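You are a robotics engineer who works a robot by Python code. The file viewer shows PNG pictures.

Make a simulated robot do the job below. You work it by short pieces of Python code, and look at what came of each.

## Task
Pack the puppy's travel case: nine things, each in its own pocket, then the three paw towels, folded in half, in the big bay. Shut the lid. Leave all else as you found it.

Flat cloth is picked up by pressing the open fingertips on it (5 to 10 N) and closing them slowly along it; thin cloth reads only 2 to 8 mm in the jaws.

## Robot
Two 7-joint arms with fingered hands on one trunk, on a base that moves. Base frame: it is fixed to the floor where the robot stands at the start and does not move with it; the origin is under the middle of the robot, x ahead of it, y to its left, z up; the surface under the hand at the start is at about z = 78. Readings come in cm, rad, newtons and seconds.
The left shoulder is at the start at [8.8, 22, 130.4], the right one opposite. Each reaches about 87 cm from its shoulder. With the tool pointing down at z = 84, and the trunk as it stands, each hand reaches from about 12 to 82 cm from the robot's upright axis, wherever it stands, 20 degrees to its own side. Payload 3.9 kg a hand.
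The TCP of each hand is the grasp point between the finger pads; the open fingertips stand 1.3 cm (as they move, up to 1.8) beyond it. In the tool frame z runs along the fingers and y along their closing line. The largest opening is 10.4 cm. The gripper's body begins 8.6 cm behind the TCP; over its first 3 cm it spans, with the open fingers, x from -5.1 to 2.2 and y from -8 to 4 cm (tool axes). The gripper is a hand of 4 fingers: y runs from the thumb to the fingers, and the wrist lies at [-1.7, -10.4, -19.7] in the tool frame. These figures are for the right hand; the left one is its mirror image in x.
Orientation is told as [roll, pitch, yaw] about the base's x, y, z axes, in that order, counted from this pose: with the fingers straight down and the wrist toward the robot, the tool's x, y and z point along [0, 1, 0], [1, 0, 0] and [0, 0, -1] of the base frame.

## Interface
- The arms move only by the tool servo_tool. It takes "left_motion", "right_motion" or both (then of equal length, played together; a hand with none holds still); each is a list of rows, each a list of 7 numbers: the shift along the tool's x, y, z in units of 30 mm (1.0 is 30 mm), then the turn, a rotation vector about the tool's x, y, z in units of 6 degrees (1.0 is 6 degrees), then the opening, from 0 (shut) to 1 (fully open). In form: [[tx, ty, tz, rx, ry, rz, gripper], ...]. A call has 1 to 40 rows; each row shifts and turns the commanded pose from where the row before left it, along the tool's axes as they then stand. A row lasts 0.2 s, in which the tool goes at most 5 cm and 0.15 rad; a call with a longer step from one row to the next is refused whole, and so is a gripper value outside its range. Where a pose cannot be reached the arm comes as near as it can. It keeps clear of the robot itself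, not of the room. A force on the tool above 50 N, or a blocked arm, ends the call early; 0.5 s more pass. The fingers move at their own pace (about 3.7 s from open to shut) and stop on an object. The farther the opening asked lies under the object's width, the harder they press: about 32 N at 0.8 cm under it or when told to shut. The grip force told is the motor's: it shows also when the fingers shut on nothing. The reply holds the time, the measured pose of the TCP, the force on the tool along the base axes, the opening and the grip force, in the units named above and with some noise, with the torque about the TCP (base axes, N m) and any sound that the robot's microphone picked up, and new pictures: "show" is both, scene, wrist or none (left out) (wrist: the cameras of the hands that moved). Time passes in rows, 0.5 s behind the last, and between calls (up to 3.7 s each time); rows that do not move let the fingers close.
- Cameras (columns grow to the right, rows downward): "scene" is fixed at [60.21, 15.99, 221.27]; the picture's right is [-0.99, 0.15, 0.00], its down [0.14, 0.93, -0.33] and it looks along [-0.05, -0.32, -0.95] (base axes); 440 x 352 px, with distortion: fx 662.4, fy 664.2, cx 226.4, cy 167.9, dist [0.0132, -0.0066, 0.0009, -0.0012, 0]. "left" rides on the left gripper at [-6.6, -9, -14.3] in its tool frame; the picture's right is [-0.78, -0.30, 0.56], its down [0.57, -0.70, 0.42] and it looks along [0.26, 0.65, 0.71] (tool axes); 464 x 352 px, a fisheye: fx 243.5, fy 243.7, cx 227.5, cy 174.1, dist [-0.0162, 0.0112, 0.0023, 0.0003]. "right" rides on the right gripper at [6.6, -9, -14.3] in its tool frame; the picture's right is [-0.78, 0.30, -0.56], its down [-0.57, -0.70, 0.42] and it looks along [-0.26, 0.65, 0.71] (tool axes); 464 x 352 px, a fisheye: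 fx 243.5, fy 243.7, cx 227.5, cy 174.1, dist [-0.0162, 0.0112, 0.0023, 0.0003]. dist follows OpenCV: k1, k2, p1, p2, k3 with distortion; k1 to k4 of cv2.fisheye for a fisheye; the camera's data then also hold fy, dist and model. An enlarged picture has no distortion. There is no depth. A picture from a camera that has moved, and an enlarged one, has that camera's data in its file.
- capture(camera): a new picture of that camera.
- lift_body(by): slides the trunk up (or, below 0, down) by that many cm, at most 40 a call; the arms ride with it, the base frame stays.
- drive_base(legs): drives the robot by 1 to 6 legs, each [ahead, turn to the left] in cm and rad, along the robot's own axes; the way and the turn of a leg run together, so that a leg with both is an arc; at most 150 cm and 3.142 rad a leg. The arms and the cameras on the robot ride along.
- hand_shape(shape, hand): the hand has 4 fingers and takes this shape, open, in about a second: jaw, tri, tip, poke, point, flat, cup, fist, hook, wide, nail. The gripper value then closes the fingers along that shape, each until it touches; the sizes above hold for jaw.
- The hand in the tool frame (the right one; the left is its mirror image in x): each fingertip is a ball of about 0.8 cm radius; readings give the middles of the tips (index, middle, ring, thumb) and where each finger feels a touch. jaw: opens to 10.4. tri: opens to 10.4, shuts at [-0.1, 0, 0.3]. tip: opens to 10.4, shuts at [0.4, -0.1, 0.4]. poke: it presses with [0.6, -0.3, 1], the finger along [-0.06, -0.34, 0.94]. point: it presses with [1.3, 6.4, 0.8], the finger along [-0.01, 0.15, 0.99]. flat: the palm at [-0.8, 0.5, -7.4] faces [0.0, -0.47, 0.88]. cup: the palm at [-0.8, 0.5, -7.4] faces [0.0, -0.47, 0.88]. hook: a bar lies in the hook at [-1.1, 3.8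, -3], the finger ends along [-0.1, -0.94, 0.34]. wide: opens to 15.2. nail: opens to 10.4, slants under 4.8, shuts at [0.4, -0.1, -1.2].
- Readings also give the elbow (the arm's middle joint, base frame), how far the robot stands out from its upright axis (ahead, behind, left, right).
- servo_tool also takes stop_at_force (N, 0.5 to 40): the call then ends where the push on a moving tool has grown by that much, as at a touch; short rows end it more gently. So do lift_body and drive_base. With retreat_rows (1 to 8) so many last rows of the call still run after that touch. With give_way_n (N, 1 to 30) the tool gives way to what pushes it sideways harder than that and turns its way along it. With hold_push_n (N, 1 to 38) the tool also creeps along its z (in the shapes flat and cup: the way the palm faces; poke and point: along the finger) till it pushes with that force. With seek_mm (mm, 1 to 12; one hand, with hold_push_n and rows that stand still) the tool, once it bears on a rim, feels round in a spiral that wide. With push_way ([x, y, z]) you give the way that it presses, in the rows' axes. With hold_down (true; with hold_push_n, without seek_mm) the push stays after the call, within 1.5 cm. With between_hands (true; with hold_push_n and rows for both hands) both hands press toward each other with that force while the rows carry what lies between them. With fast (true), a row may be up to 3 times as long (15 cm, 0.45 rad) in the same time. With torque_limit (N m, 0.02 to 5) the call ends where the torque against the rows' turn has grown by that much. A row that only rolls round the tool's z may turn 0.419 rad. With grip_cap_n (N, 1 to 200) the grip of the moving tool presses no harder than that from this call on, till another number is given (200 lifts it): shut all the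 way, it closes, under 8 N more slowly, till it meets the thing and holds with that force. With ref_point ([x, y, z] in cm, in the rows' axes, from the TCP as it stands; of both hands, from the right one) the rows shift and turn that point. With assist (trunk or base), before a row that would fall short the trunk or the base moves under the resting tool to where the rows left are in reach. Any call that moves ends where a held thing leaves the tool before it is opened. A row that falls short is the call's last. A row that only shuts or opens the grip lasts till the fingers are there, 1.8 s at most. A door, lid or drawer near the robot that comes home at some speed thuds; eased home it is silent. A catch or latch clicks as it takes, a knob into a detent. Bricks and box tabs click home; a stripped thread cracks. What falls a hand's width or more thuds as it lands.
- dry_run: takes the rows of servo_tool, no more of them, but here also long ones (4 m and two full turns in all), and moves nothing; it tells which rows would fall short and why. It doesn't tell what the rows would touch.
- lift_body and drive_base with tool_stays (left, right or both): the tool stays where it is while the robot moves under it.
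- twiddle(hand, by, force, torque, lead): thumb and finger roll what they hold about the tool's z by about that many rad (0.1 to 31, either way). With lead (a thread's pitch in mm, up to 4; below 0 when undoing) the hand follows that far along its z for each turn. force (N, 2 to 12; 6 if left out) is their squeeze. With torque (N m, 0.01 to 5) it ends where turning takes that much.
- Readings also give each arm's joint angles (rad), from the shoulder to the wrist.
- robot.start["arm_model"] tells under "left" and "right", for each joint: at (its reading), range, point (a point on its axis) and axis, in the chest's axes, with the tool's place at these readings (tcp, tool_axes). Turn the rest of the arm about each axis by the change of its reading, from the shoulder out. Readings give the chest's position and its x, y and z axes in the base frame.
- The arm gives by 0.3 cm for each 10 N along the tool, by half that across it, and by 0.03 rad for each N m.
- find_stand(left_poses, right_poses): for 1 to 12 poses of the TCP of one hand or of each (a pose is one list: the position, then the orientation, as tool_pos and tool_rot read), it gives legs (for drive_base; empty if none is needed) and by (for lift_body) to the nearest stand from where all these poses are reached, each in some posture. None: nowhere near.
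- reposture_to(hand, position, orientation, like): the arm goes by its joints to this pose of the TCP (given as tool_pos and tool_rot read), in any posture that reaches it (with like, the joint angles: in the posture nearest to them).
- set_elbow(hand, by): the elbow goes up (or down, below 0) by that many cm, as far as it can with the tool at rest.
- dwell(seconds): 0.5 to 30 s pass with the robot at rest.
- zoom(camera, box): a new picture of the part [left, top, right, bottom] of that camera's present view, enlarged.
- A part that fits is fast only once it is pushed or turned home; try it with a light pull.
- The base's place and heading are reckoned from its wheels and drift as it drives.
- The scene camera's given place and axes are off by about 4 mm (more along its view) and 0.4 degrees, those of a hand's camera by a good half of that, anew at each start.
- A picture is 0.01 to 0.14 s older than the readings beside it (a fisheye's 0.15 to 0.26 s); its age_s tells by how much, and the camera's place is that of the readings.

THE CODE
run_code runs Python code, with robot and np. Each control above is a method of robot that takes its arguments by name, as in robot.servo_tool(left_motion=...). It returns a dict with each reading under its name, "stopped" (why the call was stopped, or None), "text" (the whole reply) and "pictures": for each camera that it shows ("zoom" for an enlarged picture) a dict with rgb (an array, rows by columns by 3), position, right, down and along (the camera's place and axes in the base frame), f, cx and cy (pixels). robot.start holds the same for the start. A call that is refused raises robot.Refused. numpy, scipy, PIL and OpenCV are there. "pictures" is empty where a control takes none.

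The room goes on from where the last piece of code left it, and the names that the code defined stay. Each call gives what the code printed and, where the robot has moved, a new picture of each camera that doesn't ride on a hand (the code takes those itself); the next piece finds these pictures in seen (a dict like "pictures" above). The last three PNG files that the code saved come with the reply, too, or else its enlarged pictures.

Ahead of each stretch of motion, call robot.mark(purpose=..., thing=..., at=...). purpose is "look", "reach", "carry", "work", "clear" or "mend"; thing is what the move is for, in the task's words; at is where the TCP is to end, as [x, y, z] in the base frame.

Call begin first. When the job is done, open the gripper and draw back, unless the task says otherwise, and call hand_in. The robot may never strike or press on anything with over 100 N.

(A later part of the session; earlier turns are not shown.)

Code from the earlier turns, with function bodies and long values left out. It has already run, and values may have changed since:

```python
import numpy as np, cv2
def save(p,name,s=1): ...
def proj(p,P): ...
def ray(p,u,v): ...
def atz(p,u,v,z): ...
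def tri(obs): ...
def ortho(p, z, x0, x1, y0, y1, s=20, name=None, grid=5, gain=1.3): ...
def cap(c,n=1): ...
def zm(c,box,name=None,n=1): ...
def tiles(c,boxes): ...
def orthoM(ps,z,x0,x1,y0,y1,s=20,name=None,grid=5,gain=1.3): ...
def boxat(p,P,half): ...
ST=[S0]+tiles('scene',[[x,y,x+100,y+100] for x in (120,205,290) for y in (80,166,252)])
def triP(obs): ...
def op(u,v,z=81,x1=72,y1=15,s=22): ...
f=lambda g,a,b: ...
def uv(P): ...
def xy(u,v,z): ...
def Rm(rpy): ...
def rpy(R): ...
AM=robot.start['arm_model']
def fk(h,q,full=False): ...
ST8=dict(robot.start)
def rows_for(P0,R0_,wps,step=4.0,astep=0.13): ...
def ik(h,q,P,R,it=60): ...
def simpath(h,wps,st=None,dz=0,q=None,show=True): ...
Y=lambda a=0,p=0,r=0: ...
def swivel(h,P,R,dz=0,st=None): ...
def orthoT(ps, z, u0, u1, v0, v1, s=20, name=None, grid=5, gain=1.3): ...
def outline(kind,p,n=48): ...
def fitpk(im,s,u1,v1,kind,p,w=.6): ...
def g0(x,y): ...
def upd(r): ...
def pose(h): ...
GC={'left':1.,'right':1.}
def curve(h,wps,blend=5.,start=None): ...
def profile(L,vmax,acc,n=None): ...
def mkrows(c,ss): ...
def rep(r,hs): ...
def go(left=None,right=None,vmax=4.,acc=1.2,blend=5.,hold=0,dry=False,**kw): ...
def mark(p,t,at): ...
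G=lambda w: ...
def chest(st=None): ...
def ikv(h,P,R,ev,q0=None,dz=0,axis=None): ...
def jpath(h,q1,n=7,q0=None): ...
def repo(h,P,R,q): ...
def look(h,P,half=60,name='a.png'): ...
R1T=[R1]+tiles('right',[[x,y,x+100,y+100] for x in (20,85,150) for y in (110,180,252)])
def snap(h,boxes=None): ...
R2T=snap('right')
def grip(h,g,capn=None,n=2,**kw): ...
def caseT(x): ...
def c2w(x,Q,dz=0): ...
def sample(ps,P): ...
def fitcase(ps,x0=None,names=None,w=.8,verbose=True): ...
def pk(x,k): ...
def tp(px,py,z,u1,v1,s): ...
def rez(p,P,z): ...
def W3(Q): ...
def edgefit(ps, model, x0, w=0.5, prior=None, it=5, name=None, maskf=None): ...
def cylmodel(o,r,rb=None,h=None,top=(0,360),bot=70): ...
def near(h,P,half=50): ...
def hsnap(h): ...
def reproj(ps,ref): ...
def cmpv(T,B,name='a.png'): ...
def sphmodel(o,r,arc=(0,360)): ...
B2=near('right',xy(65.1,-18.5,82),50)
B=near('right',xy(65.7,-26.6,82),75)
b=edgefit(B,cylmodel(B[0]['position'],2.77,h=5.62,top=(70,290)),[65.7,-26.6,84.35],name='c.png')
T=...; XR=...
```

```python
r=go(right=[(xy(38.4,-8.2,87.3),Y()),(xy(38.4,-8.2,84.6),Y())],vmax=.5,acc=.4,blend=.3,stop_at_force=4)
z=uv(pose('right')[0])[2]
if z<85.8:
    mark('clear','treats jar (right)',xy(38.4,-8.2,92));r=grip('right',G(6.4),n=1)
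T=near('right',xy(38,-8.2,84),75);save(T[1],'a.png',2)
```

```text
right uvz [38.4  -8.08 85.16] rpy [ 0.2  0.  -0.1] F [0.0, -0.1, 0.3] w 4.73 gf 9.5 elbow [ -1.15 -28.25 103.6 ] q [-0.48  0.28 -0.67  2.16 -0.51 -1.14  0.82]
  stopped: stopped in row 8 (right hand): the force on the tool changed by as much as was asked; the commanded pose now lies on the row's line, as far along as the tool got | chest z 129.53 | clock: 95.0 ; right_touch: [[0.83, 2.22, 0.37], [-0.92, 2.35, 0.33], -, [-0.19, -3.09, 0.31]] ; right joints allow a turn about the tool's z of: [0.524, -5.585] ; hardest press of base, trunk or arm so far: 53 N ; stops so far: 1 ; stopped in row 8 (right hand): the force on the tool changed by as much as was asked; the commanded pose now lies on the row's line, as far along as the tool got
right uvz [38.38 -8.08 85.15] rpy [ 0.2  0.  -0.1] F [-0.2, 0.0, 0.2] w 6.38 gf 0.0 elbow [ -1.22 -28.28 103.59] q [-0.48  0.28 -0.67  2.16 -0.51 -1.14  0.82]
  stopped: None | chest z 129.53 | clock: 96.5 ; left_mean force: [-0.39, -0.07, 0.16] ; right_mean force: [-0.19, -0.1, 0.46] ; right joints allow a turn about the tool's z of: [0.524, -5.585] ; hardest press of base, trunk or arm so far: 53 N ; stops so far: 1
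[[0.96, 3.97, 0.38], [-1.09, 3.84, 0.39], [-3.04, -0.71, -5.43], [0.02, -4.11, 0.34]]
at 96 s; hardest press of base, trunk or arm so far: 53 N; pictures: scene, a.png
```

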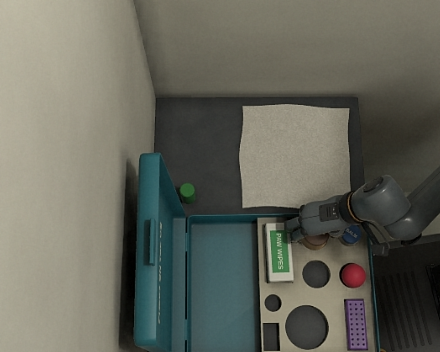

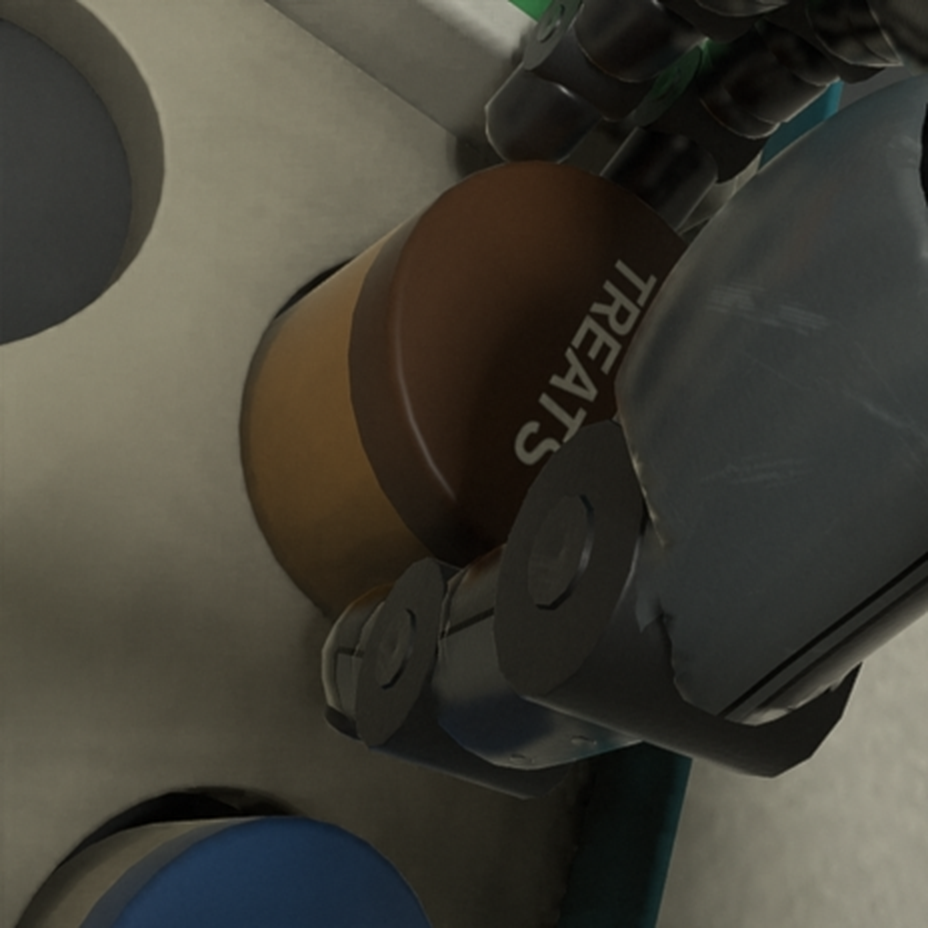

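```python
mark('reach','green roll',xy(65.45,-18.4,83))
r=go(right=[(xy(38.4,-8.1,92),Y(),G(6.4)),(xy(55,-18.4,92),Y(),G(5.4)),(xy(65.3,-18.4,91)),(xy(65.4,-18.4,87.5))],blend=3)
B=near('right',xy(65.4,-18.4,82),55)
for r_ in(1.58,1.62):print(edgefit(B,cylmodel(B[0]['position'],r_,top=(70,290)),[65.4,-18.4,84.4,78.9],name='a.png'))
```

```text
Traceback (most recent call last):
  File "code47", line 3, in <module>
    r=go(right=[(xy(38.4,-8.1,92),Y(),G(6.4)),(xy(55,-18.4,92),Y(),G(5.4)),(xy(65.3,-18.4,91)),(xy(65.4,-18.4,87.5))],blend=3)
  File "code10", line 40, in go
    cs={h:curve(h,w,blend) for h,w in(('left',left),('right',right)) if w}
          ~~~~~^^^^^^^^^^^
  File "code10", line 12, in curve
    L=[max(np.linalg.norm(Ps[i+1]-Ps[i]),30*Rot.from_matrix(Rs[i].T@Rs[i+1]).magnitude(),1e-3) for i in range(len(wps))];S=np.r_[0,np.cumsum(L)]
                                                            ~~~~~~~^~~~~~~~
ValueError: matmul: Input operand 1 does not have enough dimensions (has 0, gufunc core with signature (n?,k),(k,m?)->(n?,m?) requires 1)
at 96 s; hardest press of base, trunk or arm so far: 53 N; pictures: none, as the robot has not moved
```

```python
r=go(right=[(xy(38.4,-8.1,92),Y(),G(6.4)),(xy(55,-18.4,92),Y(),G(5.4)),(xy(65.3,-18.4,91),Y()),(xy(65.4,-18.4,87.5),Y())],blend=3)
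B=near('right',xy(65.4,-18.4,82),55)
for r_ in(1.58,1.62):print(edgefit(B,cylmodel(B[0]['position'],r_,top=(70,290)),[65.4,-18.4,84.4,78.9],name='a.png'))
```

```text
right uvz [ 65.45 -18.33  87.55] rpy [ 0.2 -0.1  0.3] F [-0.2, -0.2, 0.3] w 5.31 gf 0.1 elbow [ 21.24 -27.85 103.41] q [ 0.23  0.33 -0.22  1.57  0.1  -1.13  0.47]
  stopped: None | chest z 129.52 | clock: 99.5 ; right joints allow a turn about the tool's z of: [2.094, -1.92] ; hardest press of base, trunk or arm so far: 53 N ; stops so far: 1
(array([ 65.28955331, -18.34281378,  84.44487618,  78.94884689]), np.float64(0.006811265080864715), 84)
(array([ 65.51031585, -18.50654089,  84.00965108,  78.37829155]), np.float64(0.006766008605602281), 84)
at 100 s; hardest press of base, trunk or arm so far: 53 N; pictures: scene, a.png
```

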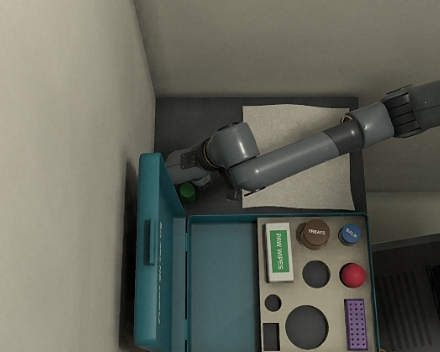

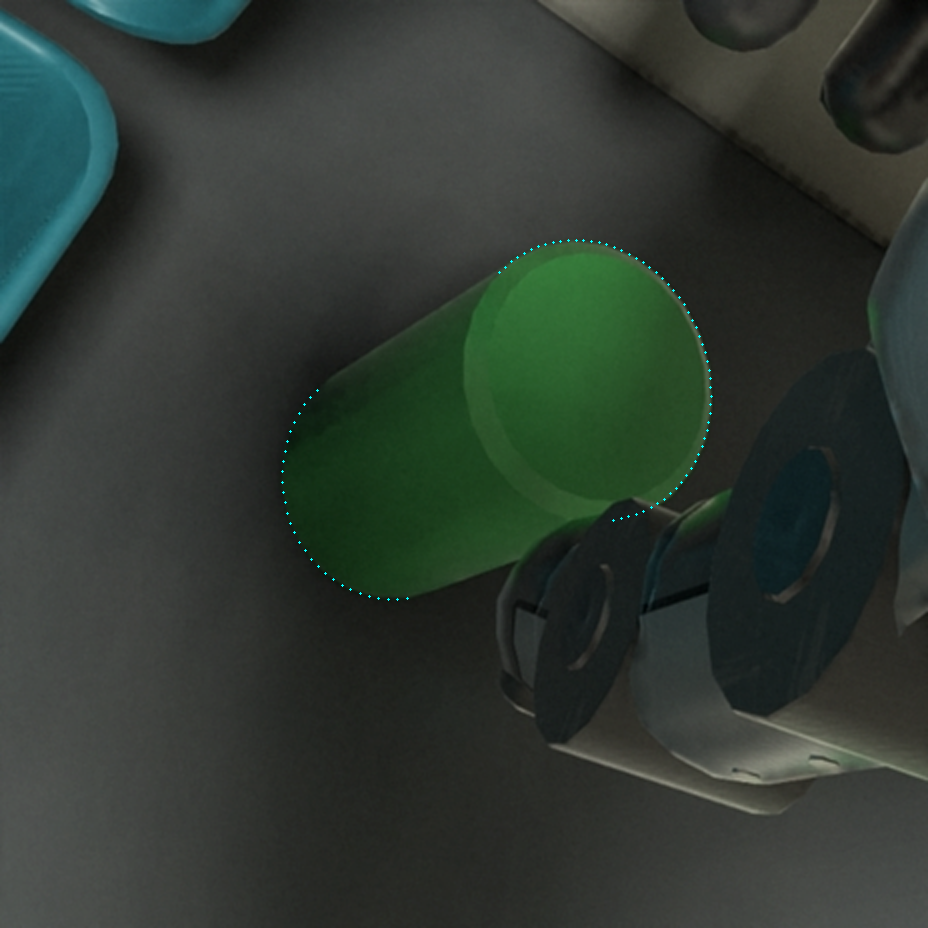

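```python
r=go(right=[(xy(65.45,-18.42,83.1),Y(),G(5.3))],vmax=2,acc=.7)
r=grip('right',0.,8)
B=near('right',xy(65.4,-18.4,82),65);b=edgefit(B,cylmodel(B[0]['position'],1.6,h=5.57,top=(70,290)),[65.3,-18.4,84.25],name='c.png');print(b)
if ST8['right_gripper_width']>2:
    mark('carry','green roll',xy(47.6,5.6,85.3))
    r=go(right=[(xy(64.5,-18.4,91.5),Y(),0),(xy(56,-16,92.5),Y()),(xy(47.6,5.6,92.5),Y()),(xy(47.6,5.6,88.2),Y())],blend=3.5)
    T=hsnap('right');XR=fitcase(T,XR);print(pk(XR,'roll'))
    P=uv(pose('right')[0]);print(edgefit(T,cylmodel(T[0]['position'],1.6,h=5.57,top=(70,290)),[P[0],P[1],P[2]+1.15],name='a.png'));cmpv(T,B,'b.png')
```

```text
right uvz [ 65.45 -18.38  83.09] rpy [-0.3  0.  -0.2] F [-0.1, 0.1, 0.1] w 5.31 gf 0.2 elbow [ 20.93 -27.06 103.1 ] q [ 0.22  0.3  -0.24  1.45  0.06 -1.01  0.49]
  stopped: None | chest z 129.52 | clock: 100.9 ; right joints allow a turn about the tool's z of: [1.92, -1.745] ; hardest press of base, trunk or arm so far: 53 N ; stops so far: 1
right uvz [ 65.44 -18.4   83.1 ] rpy [-0.3  0.  -0.2] F [-0.1, -0.1, 0.3] w 2.64 gf 6.5 elbow [ 20.93 -27.06 103.1 ] q [ 0.22  0.3  -0.24  1.45  0.06 -1.01  0.49]
  stopped: None | chest z 129.52 | clock: 103.2 ; left_mean force: [-0.46, -0.01, 0.01] ; right_mean force: [-0.01, -0.11, 0.41] ; right_touch: [[0.5, 1.39, 0.42], [-0.9, 1.35, 0.26], -, [0.01, -1.62, 0.29]] ; right joints allow a turn about the tool's z of: [1.92, -1.745] ; hardest press of base, trunk or arm so far: 53 N ; stops so far: 1
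[[0.83, 1.88, 0.47], [-1.15, 1.99, 0.31], [-2.99, -0.73, -5.99], [0.03, -2.19, 0.19]]
(array([ 65.29601969, -18.40404313,  84.55907077]), np.float64(0.01329673695087119), 56)
right uvz [47.55  5.51 88.18] rpy [ 0.2 -0.2  0.1] F [-0.1, 0.1, 0.2] w 2.38 gf 5.4 elbow [ 17.68 -24.31 101.6 ] q [ 0.17  0.24 -0.9   1.83 -0.31 -1.45  1.13]
  stopped: None | chest z 129.56 | clock: 106.5 ; right_touch: [[0.48, 1.28, 0.35], [-0.9, 1.55, 0.4], -, [-0.06, -1.6, 0.3]] ; right joints allow a turn about the tool's z of: [0.698, -4.538] ; hardest press of base, trunk or arm so far: 53 N ; stops so far: 1
case fit [-0.22 -0.26  0.1 ] [-0.06 -0.13 -0.28] n 299 med 0.009
[47.46  5.94 82.31]
(array([47.41935629,  5.40986745, 89.44650729]), np.float64(0.00953483867632321), 58)
at 106 s; hardest press of base, trunk or arm so far: 53 N; pictures: scene, c.png, a.png, b.png
```

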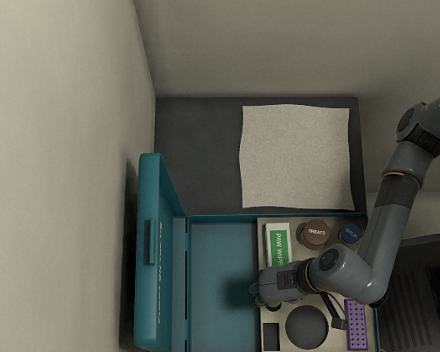

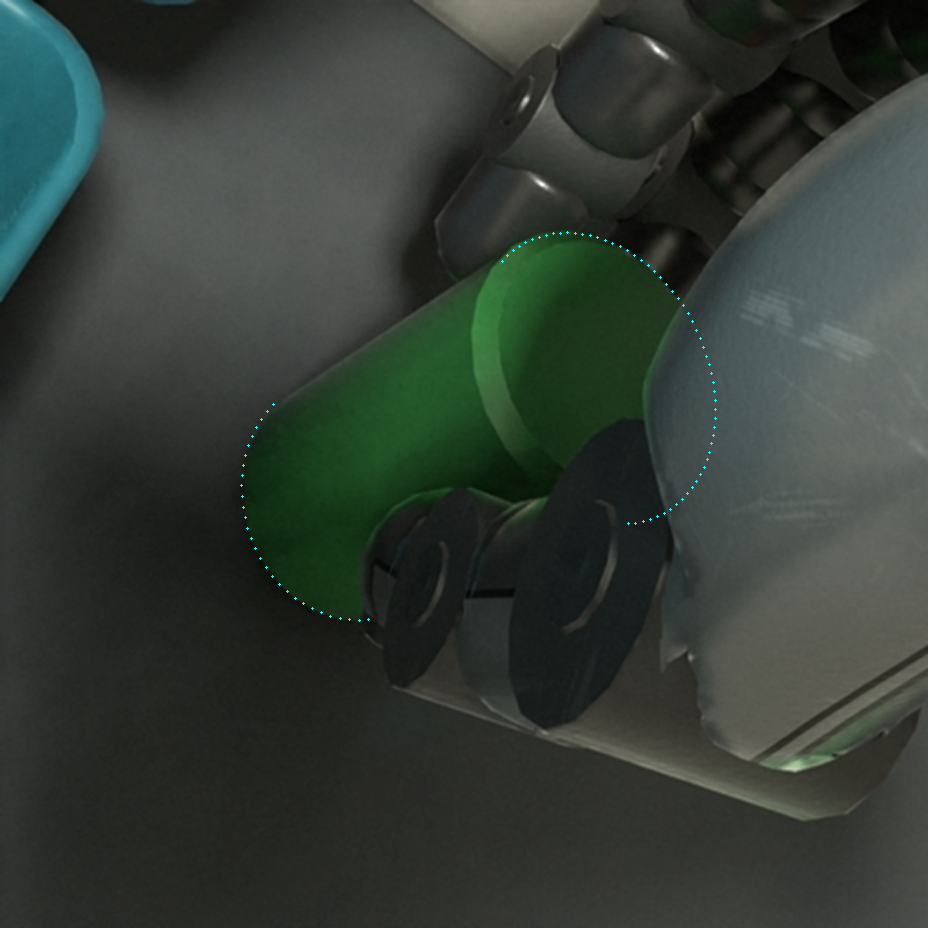

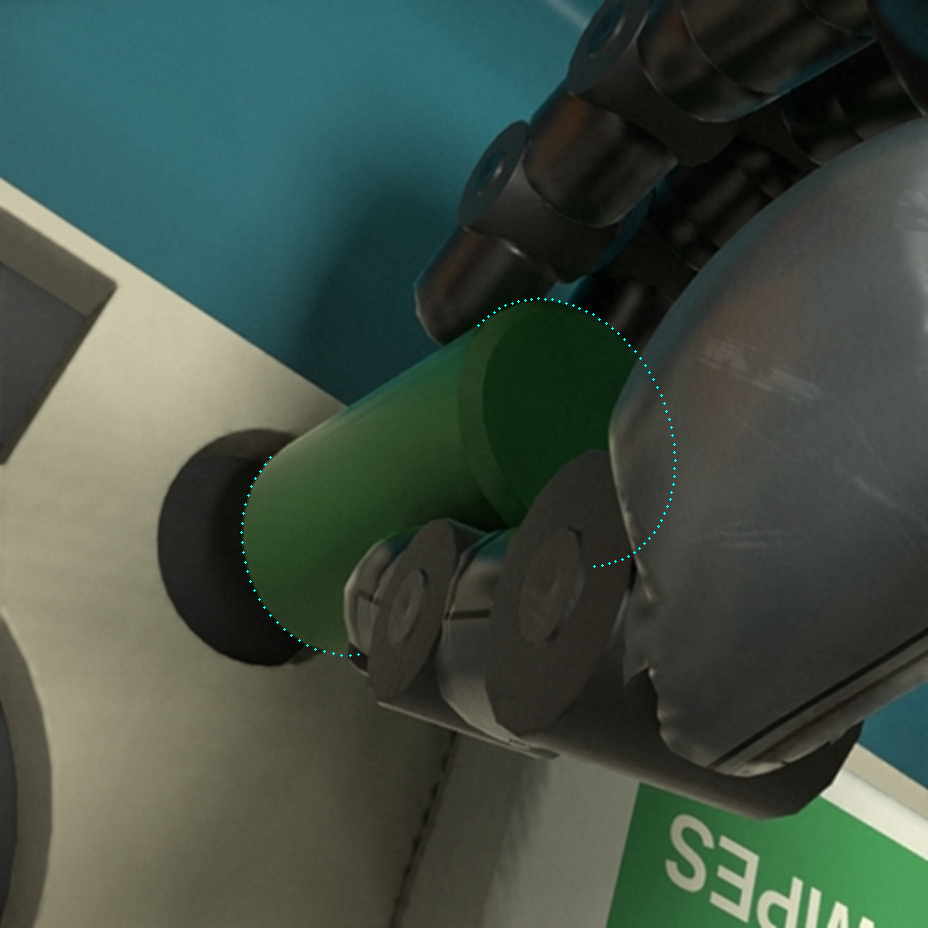

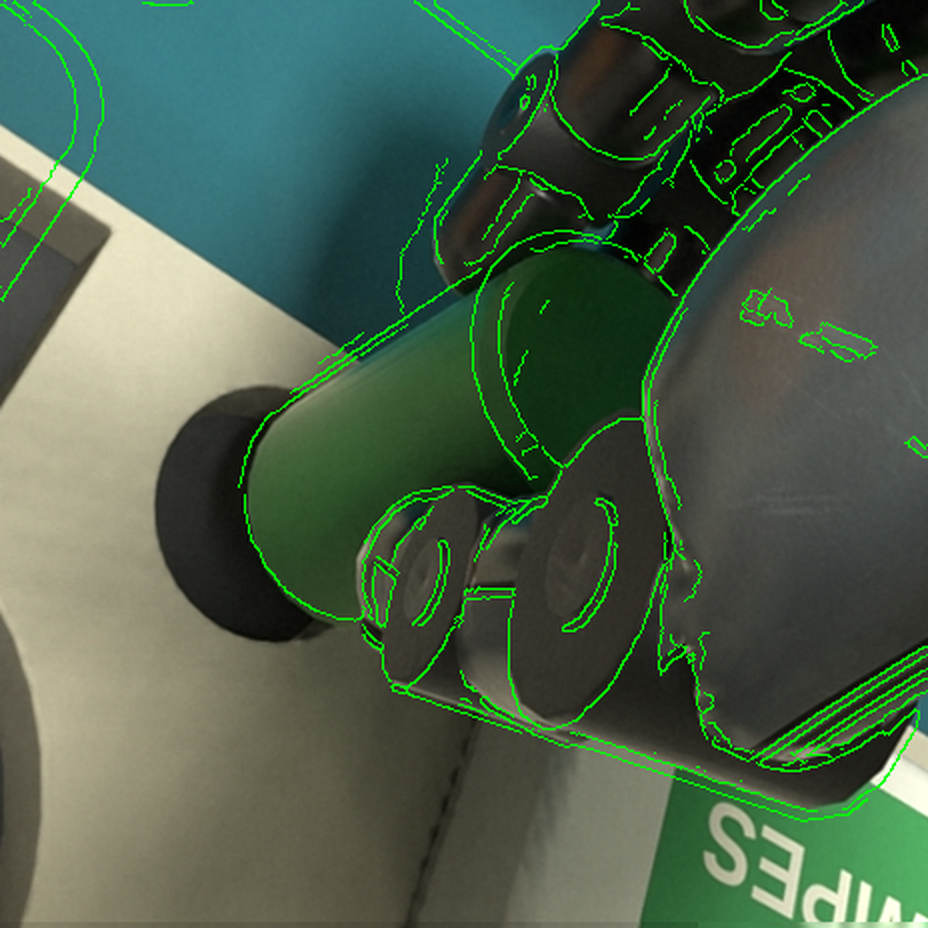

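```python
r=go(right=[(xy(47.6,6.03,87.4),Y()),(xy(47.6,6.03,84.6),Y())],vmax=.5,acc=.4,blend=.3,stop_at_force=3)
z=uv(pose('right')[0])[2]
if z<85.8:
    mark('clear','green roll',xy(47.6,6,92));r=grip('right',G(4.4),n=1)
T=near('right',xy(47.5,6,84),65);save(T[1],'a.png',2)
```

```text
right uvz [47.63  6.09 85.46] rpy [ 0.1 -0.1  0.2] F [0.2, 0.1, -0.5] w 2.41 gf 7.7 elbow [ 17.42 -23.83 101.5 ] q [ 0.16  0.22 -0.92  1.75 -0.33 -1.38  1.16]
  stopped: stopped in row 8 (right hand): the force on the tool changed by as much as was asked; the commanded pose now lies on the row's line, as far along as the tool got | chest z 129.55 | clock: 108.6 ; right_touch: [[0.44, 1.34, 0.4], [-0.85, 1.42, 0.29], -, [-0.16, -1.63, 0.26]] ; right joints allow a turn about the tool's z of: [0.698, -4.538] ; hardest press of base, trunk or arm so far: 53 N ; stops so far: 1 ; stopped in row 8 (right hand): the force on the tool changed by as much as was asked; the commanded pose now lies on the row's line, as far along as the tool got
right uvz [47.62  6.05 85.48] rpy [ 0.1 -0.2  0.2] F [0.0, 0.0, 0.0] w 4.32 gf 0.0 elbow [ 17.44 -23.93 101.5 ] q [ 0.16  0.22 -0.92  1.75 -0.33 -1.38  1.16]
  stopped: None | chest z 129.55 | clock: 110.3 ; left_mean force: [-0.37, 0.09, 0.05] ; right_mean force: [0.04, 0.03, -0.03] ; right joints allow a turn about the tool's z of: [0.698, -4.538] ; hardest press of base, trunk or arm so far: 53 N ; stops so far: 1
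[[0.86, 2.96, 0.44], [-1.09, 2.97, 0.38], [-2.96, -0.73, -5.4], [0.05, -3.14, 0.25]]
at 110 s; hardest press of base, trunk or arm so far: 53 N; pictures: scene, a.png
```

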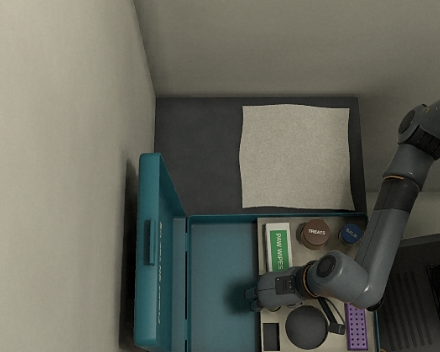

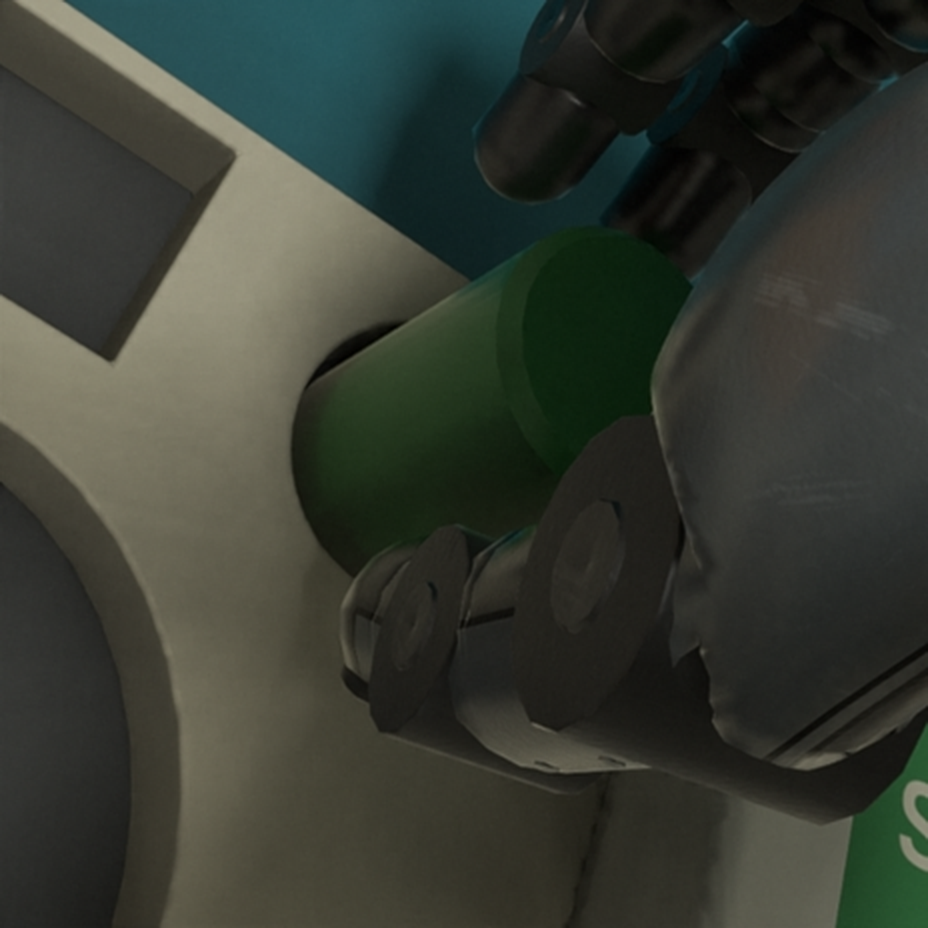

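```python
r=go(right=[(xy(47.6,6.05,92),Y(),G(4.4)),(xy(44,-13,97),Y(),G(4.4))],blend=3)
mark('reach','clicker',xy(60.7,68,81))
r=upd(robot.drive_base(legs=[[2.5,0.56],[9,0],[2.5,-0.50]],tool_stays='left'));rep(r,['left','right']);print(ST8['robot x, y, heading'],ST8['stands out'],uv(ST8['chest position']))
```

```text
right uvz [ 43.94 -12.98  97.16] rpy [-0.2  0.2 -0.1] F [-0.2, 0.0, 0.3] w 4.32 gf 0.1 elbow [  8.94 -35.67 104.63] q [-0.2   0.57 -0.52  2.44 -0.09 -1.52  0.84]
  stopped: None | chest z 129.61 | clock: 112.7 ; right joints allow a turn about the tool's z of: [1.047, -4.712] ; hardest press of base, trunk or arm so far: 53 N ; stops so far: 1
left uvz [45.41 48.44 97.17] rpy [ 0.3 -0.2 25.8] F [-0.2, -0.3, 0.0] w 5.08 gf 0.1 elbow [  8.27  59.71 133.6 ] q [-0.22  1.78 -0.52  2.46  0.28 -0.87  1.68]
right uvz [56.12 -1.65 97.1 ] rpy [-0.2  0.3  3.6] F [-0.1, -0.4, 0.2] w 4.32 gf 0.0 elbow [ 23.04 -26.95 104.58] q [-0.19  0.58 -0.53  2.44 -0.09 -1.52  0.85]
  stopped: None | chest z 129.56 | clock: 124.2 ; hardest press of base, trunk or arm so far: 53 N ; stops so far: 1
[12.44, 6.26, 0.077] [49.0, 24.0, 58.0, 44.0] [ 11.38   8.15 129.56]
at 124 s; hardest press of base, trunk or arm so far: 53 N; pictures: scene
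```

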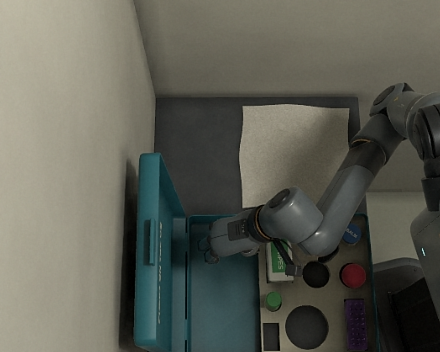

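```python
T=hsnap('right');save(T[0],'a.png',2)
TL=snap('left',[[x,y,x+110,y+110] for x in (120,220,320) for y in (60,150,242)]);orthoT(TL,82,48,78,38,80,26,'b.png',grid=1e3)
S2=cap('scene',3);ST2=[S2]+tiles('scene',[[x,y,x+100,y+100] for x in (120,205,290) for y in (166,252)]);fitcase(ST2)
Pp=xy(52,-22,98);q1,e=ikv('right',Pp,Y(),-27);print(np.round(q1,2),e);jpath('right',q1)
wp=[(xy(54,60,95),Y(60),G(5)),(xy(60.5,68,89),Y(88))];go(left=wp+[(xy(60.5,68,80.5),Y(88))],dry=True);simpath('left',[w[:2] for w in wp]+[(xy(60.5,68,80.5),Y(88))])
```

```text
case fit [-0.15 -0.03 -0.14] [-0.38  0.33  0.57] n 246 med 0.013
[-1.13  1.28  0.3   2.49  0.3  -0.73  1.15] 1.5978504548626207
tcp [56.14 -1.66 97.1 ] elbow [ 23.08 -26.98 104.58] wrist [ 45.92  -3.86 116.82]
tcp [56.02 -7.78 95.05] elbow [ 19.67 -30.7  107.4 ] wrist [ 45.79  -9.03 114.86]
tcp [ 55.44 -13.33  94.13] elbow [ 16.81 -33.87 111.09] wrist [ 45.07 -13.78 113.9 ]
tcp [ 54.7  -17.86  94.18] elbow [ 14.74 -36.42 115.42] wrist [ 44.14 -17.83 113.85]
tcp [ 54.04 -21.    94.92] elbow [ 13.61 -38.34 120.11] wrist [ 43.31 -20.96 114.49]
tcp [ 53.52 -22.52  95.94] elbow [ 13.53 -39.66 124.83] wrist [ 42.78 -23.08 115.5 ]
tcp [ 53.08 -22.33  96.89] elbow [ 14.47 -40.43 129.26] wrist [ 42.63 -24.16 116.53]
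13 every row is in reach
[54. 60. 95.] elbow uvz [ 13.79  59.37 121.26] v range 59.4 60.1 wrist [ 47.32  51.8  114.65] err 0.000 [ 0.22  1.31 -0.65  2.    0.48 -1.31  1.67]
[60. 68. 89.] elbow uvz [ 24.24  54.84 115.41] v range 54.8 59.1 wrist [ 58.46  57.63 108.65] err 0.000 [ 0.55  0.93 -0.78  1.32  0.46 -1.42  1.82]
[60. 68. 80.] elbow uvz [ 26.32  51.77 112.62] v range 51.8 54.6 wrist [ 58.46  57.63 100.15] err 0.000 [ 0.57  0.78 -0.88  1.04  0.39 -1.22  1.86]
at 124 s; hardest press of base, trunk or arm so far: 53 N; pictures: scene, a.png, b.png
```

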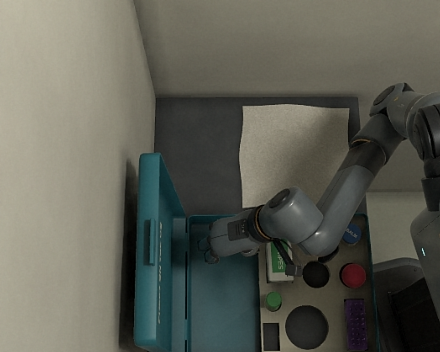

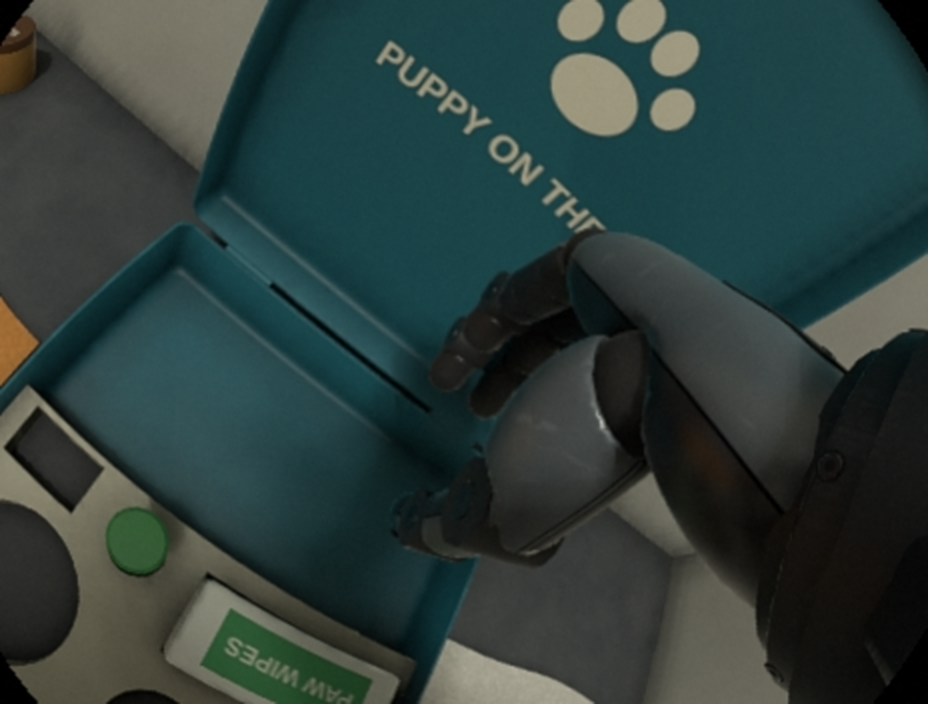

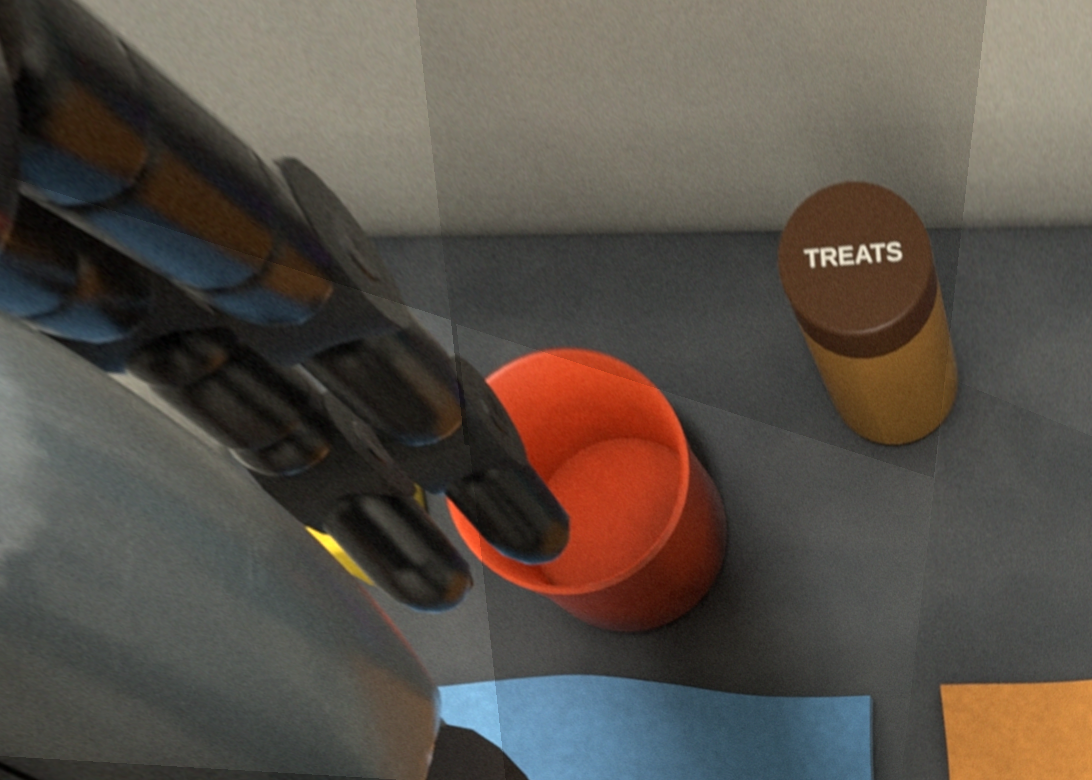

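```python
fitcase(T,[-.7,-.4,0,0,0,.02],w=1.2)
for Pp in(xy(60,-22,91),xy(58,-20,90)):
    q1,e=ikv('right',Pp,Y(),-26);print(np.round(q1,2),e);jpath('right',q1,5)
simpath('right',[(xy(56,-15,94),Y()),(xy(60,-22,91),Y())])
```

```text
case fit [-0.16 -0.06  0.31] [-0.25 -0.33  0.03] n 267 med 0.018
[-0.45  0.43  0.1   2.23  0.29 -1.16  0.3 ] 6.27506692363058e-14
tcp [56.14 -1.66 97.1 ] elbow [ 23.08 -26.98 104.58] wrist [ 45.92  -3.86 116.82]
tcp [58.11 -5.47 95.46] elbow [ 21.19 -26.75 104.49] wrist [ 48.24  -7.79 115.35]
tcp [ 59.52 -10.16  93.84] elbow [ 19.24 -26.53 104.55] wrist [ 49.75 -12.51 113.77]
tcp [ 60.22 -15.7   92.31] elbow [ 17.22 -26.28 104.76] wrist [ 50.24 -17.87 112.17]
tcp [ 60. -22.  91.] elbow [ 15.16 -26.   105.12] wrist [ 49.56 -23.68 110.66]
[-0.52  0.43  0.03  2.27  0.21 -1.12  0.37] 4.819817680748611e-14
tcp [56.14 -1.66 97.1 ] elbow [ 23.08 -26.98 104.58] wrist [ 45.92  -3.86 116.82]
tcp [57.46 -5.01 95.25] elbow [ 20.65 -26.8  104.56] wrist [ 47.56  -7.48 115.1 ]
tcp [58.32 -9.2  93.38] elbow [ 18.18 -26.59 104.75] wrist [ 48.48 -11.74 113.26]
tcp [ 58.56 -14.21  91.59] elbow [ 15.67 -26.32 105.16] wrist [ 48.52 -16.52 111.39]
tcp [ 58. -20.  90.] elbow [ 13.16 -26.   105.79] wrist [ 47.56 -21.68 109.66]
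[ 56. -15.  94.] elbow uvz [ 14.42 -31.8  109.7 ] v range -31.8 -27.7 wrist [ 45.56 -16.68 113.66] err 0.000 [-0.55  0.69 -0.13  2.44  0.13 -1.18  0.72]
[ 60. -22.  91.] elbow uvz [ 15.95 -33.26 110.67] v range -33.3 -31.9 wrist [ 49.56 -23.68 110.66] err 0.000 [-0.53  0.75  0.01  2.24  0.34 -1.02  0.6 ]
at 124 s; hardest press of base, trunk or arm so far: 53 N; pictures: none, as the robot has not moved
```

```python
mark('clear','green roll',Pp)
r=repo('right',Pp,Y(),q1)
mark('reach','clicker',xy(60,67.3,80.5))
r=go(left=[(xy(54,60,95),Y(62),G(4.6)),(xy(59.8,67,88.5),Y(89))])
T=hsnap('left');orthoT(T,81.2,50,74,50,78,34,'a.png',grid=1e3);save(T[0],'b.png',2)
```

```text
right uvz [ 58.03 -19.99  89.96] rpy [ 0.  -0.2  0.2] F [-0.4, 0.3, 0.5] w 4.32 gf 0.1 elbow [ 13.09 -25.88 105.82] q [-0.52  0.43  0.03  2.27  0.21 -1.11  0.36]
  stopped: None | chest z 129.58 | clock: 125.8 ; hardest press of base, trunk or arm so far: 53 N ; stops so far: 1
left uvz [59.85 66.9  88.55] rpy [ 0.2  0.2 89. ] F [-0.3, -0.2, 0.2] w 4.58 gf 0.1 elbow [ 23.66  54.57 114.8 ] q [ 0.52  0.92 -0.76  1.35  0.44 -1.45  1.84]
  stopped: None | chest z 129.58 | clock: 128.3 ; left joints allow a turn about the tool's z of: [1.396, -0.873] ; hardest press of base, trunk or arm so far: 53 N ; stops so far: 1
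at 128 s; hardest press of base, trunk or arm so far: 53 N; pictures: scene, a.png, b.png
```

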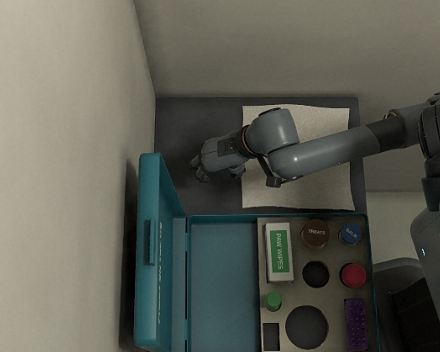

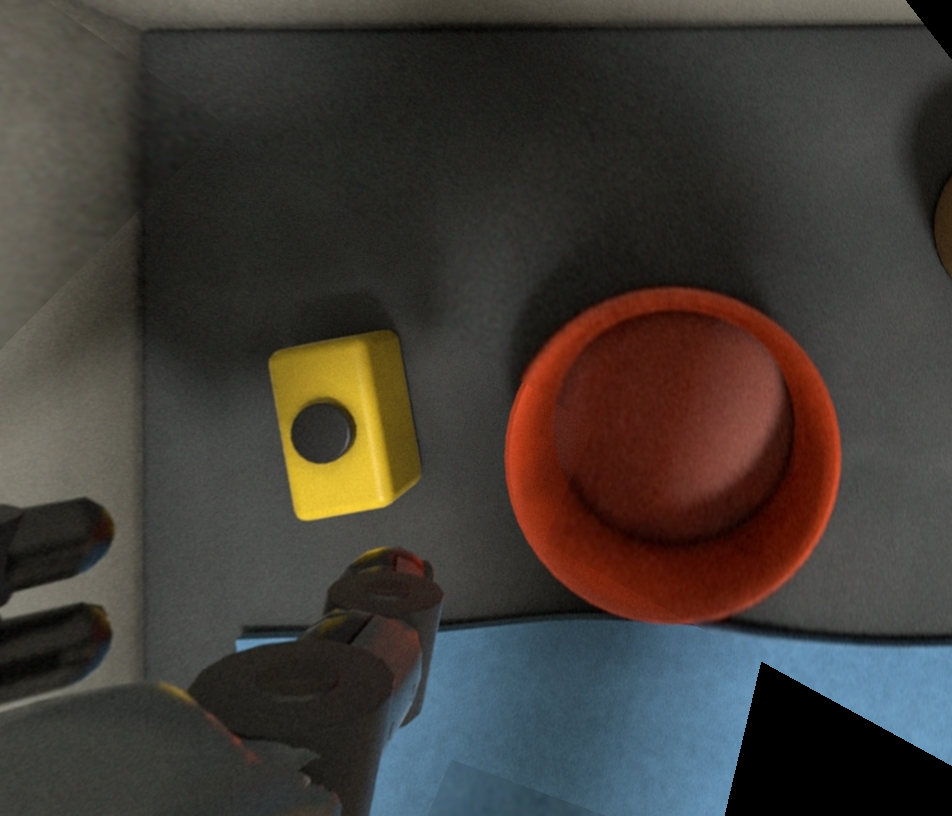

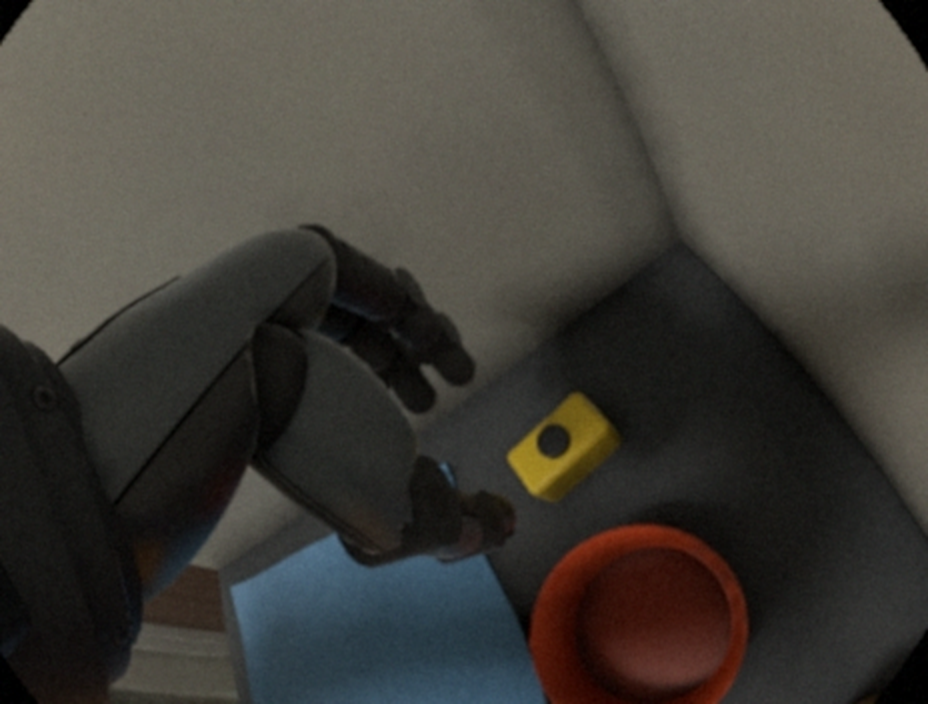

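```python
TLc=T
r=go(left=[(xy(61.3,68.45,83.5),Y(99.8),G(4.3))],vmax=2,acc=.8)
r=go(left=[(xy(61.3,68.45,80.3),Y(99.8),G(4.3))],vmax=.5,acc=.4,stop_at_force=2.5)
if not r['stopped']: r=grip('left',0.,8)
B=near('left',xy(61.3,68.4,80.5),75);orthoT(B,81,55,67,61,74,60,'a.png',grid=1e3);save(B[1],'b.png',2)
```

```text
left uvz [61.28 68.48 83.5 ] rpy [-0.2 -0.1 99.5] F [-0.3, 0.0, 0.3] w 4.29 gf 0.1 elbow [ 28.58  50.76 113.2 ] q [ 0.64  0.73 -0.82  0.97  0.41 -1.38  1.93]
  stopped: None | chest z 129.58 | clock: 129.7 ; left joints allow a turn about the tool's z of: [1.396, -0.349] ; hardest press of base, trunk or arm so far: 53 N ; stops so far: 1
left uvz [61.33 68.45 80.29] rpy [-0.2 -0.1 99.9] F [-0.5, 0.0, 0.1] w 4.29 gf 0.0 elbow [ 29.92  48.84 112.39] q [ 0.66  0.65 -0.85  0.8   0.4  -1.29  1.95]
  stopped: None | chest z 129.58 | clock: 131.4 ; left joints allow a turn about the tool's z of: [1.396, -0.175] ; hardest press of base, trunk or arm so far: 53 N ; stops so far: 1
left uvz [61.33 68.46 80.31] rpy [-0.3 -0.1 99.9] F [-0.4, 0.0, 0.2] w 2.44 gf 7.5 elbow [ 29.92  48.84 112.39] q [ 0.66  0.65 -0.85  0.8   0.4  -1.29  1.95]
  stopped: None | chest z 129.58 | clock: 133.1 ; left_mean force: [-0.36, -0.03, 0.26] ; left_touch: [[-0.84, 1.31, 0.39], [1.09, 1.31, 0.34], -, [0.04, -1.73, 0.36]] ; right_mean force: [-0.27, 0.18, 0.32] ; left joints allow a turn about the tool's z of: [1.396, -0.175] ; hardest press of base, trunk or arm so far: 53 N ; stops so far: 1
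[[-0.78, 1.92, 0.34], [1.12, 1.9, 0.4], [3.04, -0.64, -5.96], [0.01, -2.3, 0.33]]
at 133 s; hardest press of base, trunk or arm so far: 53 N; pictures: scene, a.png, b.png
```

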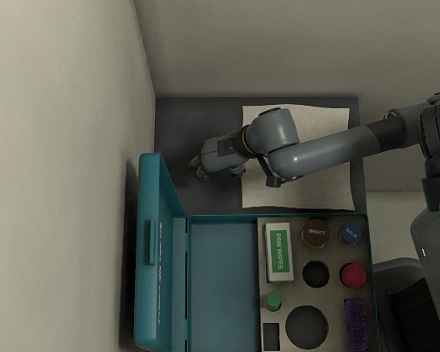

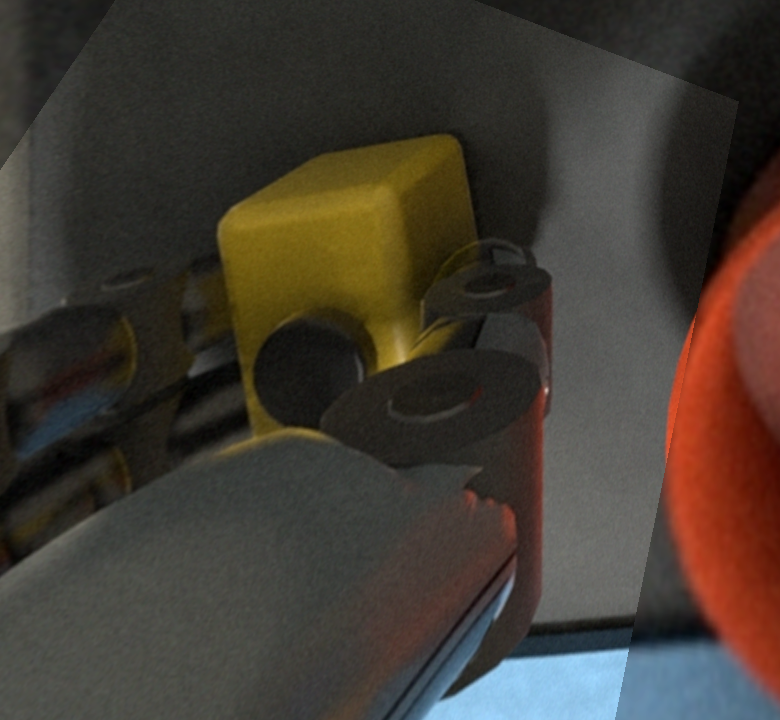

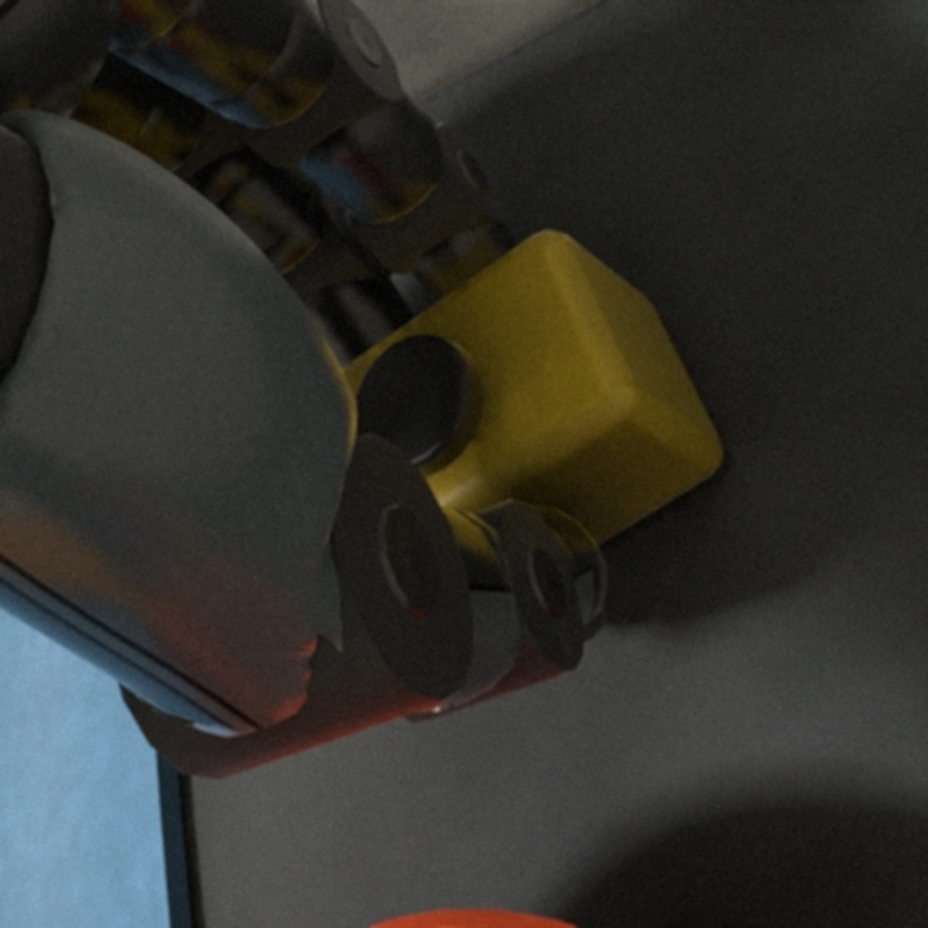

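```python
wp=[(xy(61.2,68.2,89),Y(99.8),0),(xy(52,45,92),Y(50)),(xy(47.5,12.4,91.5),Y(0)),(xy(47.5,12.4,86.5),Y(0))]
go(left=wp,dry=True,blend=3)
mark('carry','clicker',xy(47.5,12.4,83.3))
r=go(left=wp,blend=3)
T=hsnap('left');XL=fitcase(T,[-.8,-.6,0,0,0,0],w=1.0);print(pk(XL,'clicker'));orthoT(T,82.3,42,56,4,19,60,'a.png',grid=1);save(T[0],'b.png',2);cmpv(T,B,'c.png');print(uv(T[0]['position']))
```

```text
21 every row is in reach
left uvz [47.5  12.32 86.63] rpy [-0.1  0.3  0.2] F [-0.1, -0.1, 0.1] w 2.46 gf 7.4 elbow [ 24.67  46.35 107.  ] q [ 0.48  0.57 -1.48  2.08 -0.13 -1.42  1.46]
  stopped: None | chest z 129.53 | clock: 137.7 ; left_touch: [[-0.79, 1.22, 0.36], [1.05, 1.37, 0.42], -, [-0.01, -1.73, 0.27]] ; left joints allow a turn about the tool's z of: [1.571, -1.047] ; hardest press of base, trunk or arm so far: 53 N ; stops so far: 1
case fit [-1.25 -0.88 -0.  ] [-0.63 -0.63 -0.  ] n 265 med 0.021
[47.02 12.13 82.16]
[ 38.48   5.64 101.01]
at 138 s; hardest press of base, trunk or arm so far: 53 N; pictures: scene, a.png, b.png, c.png
```

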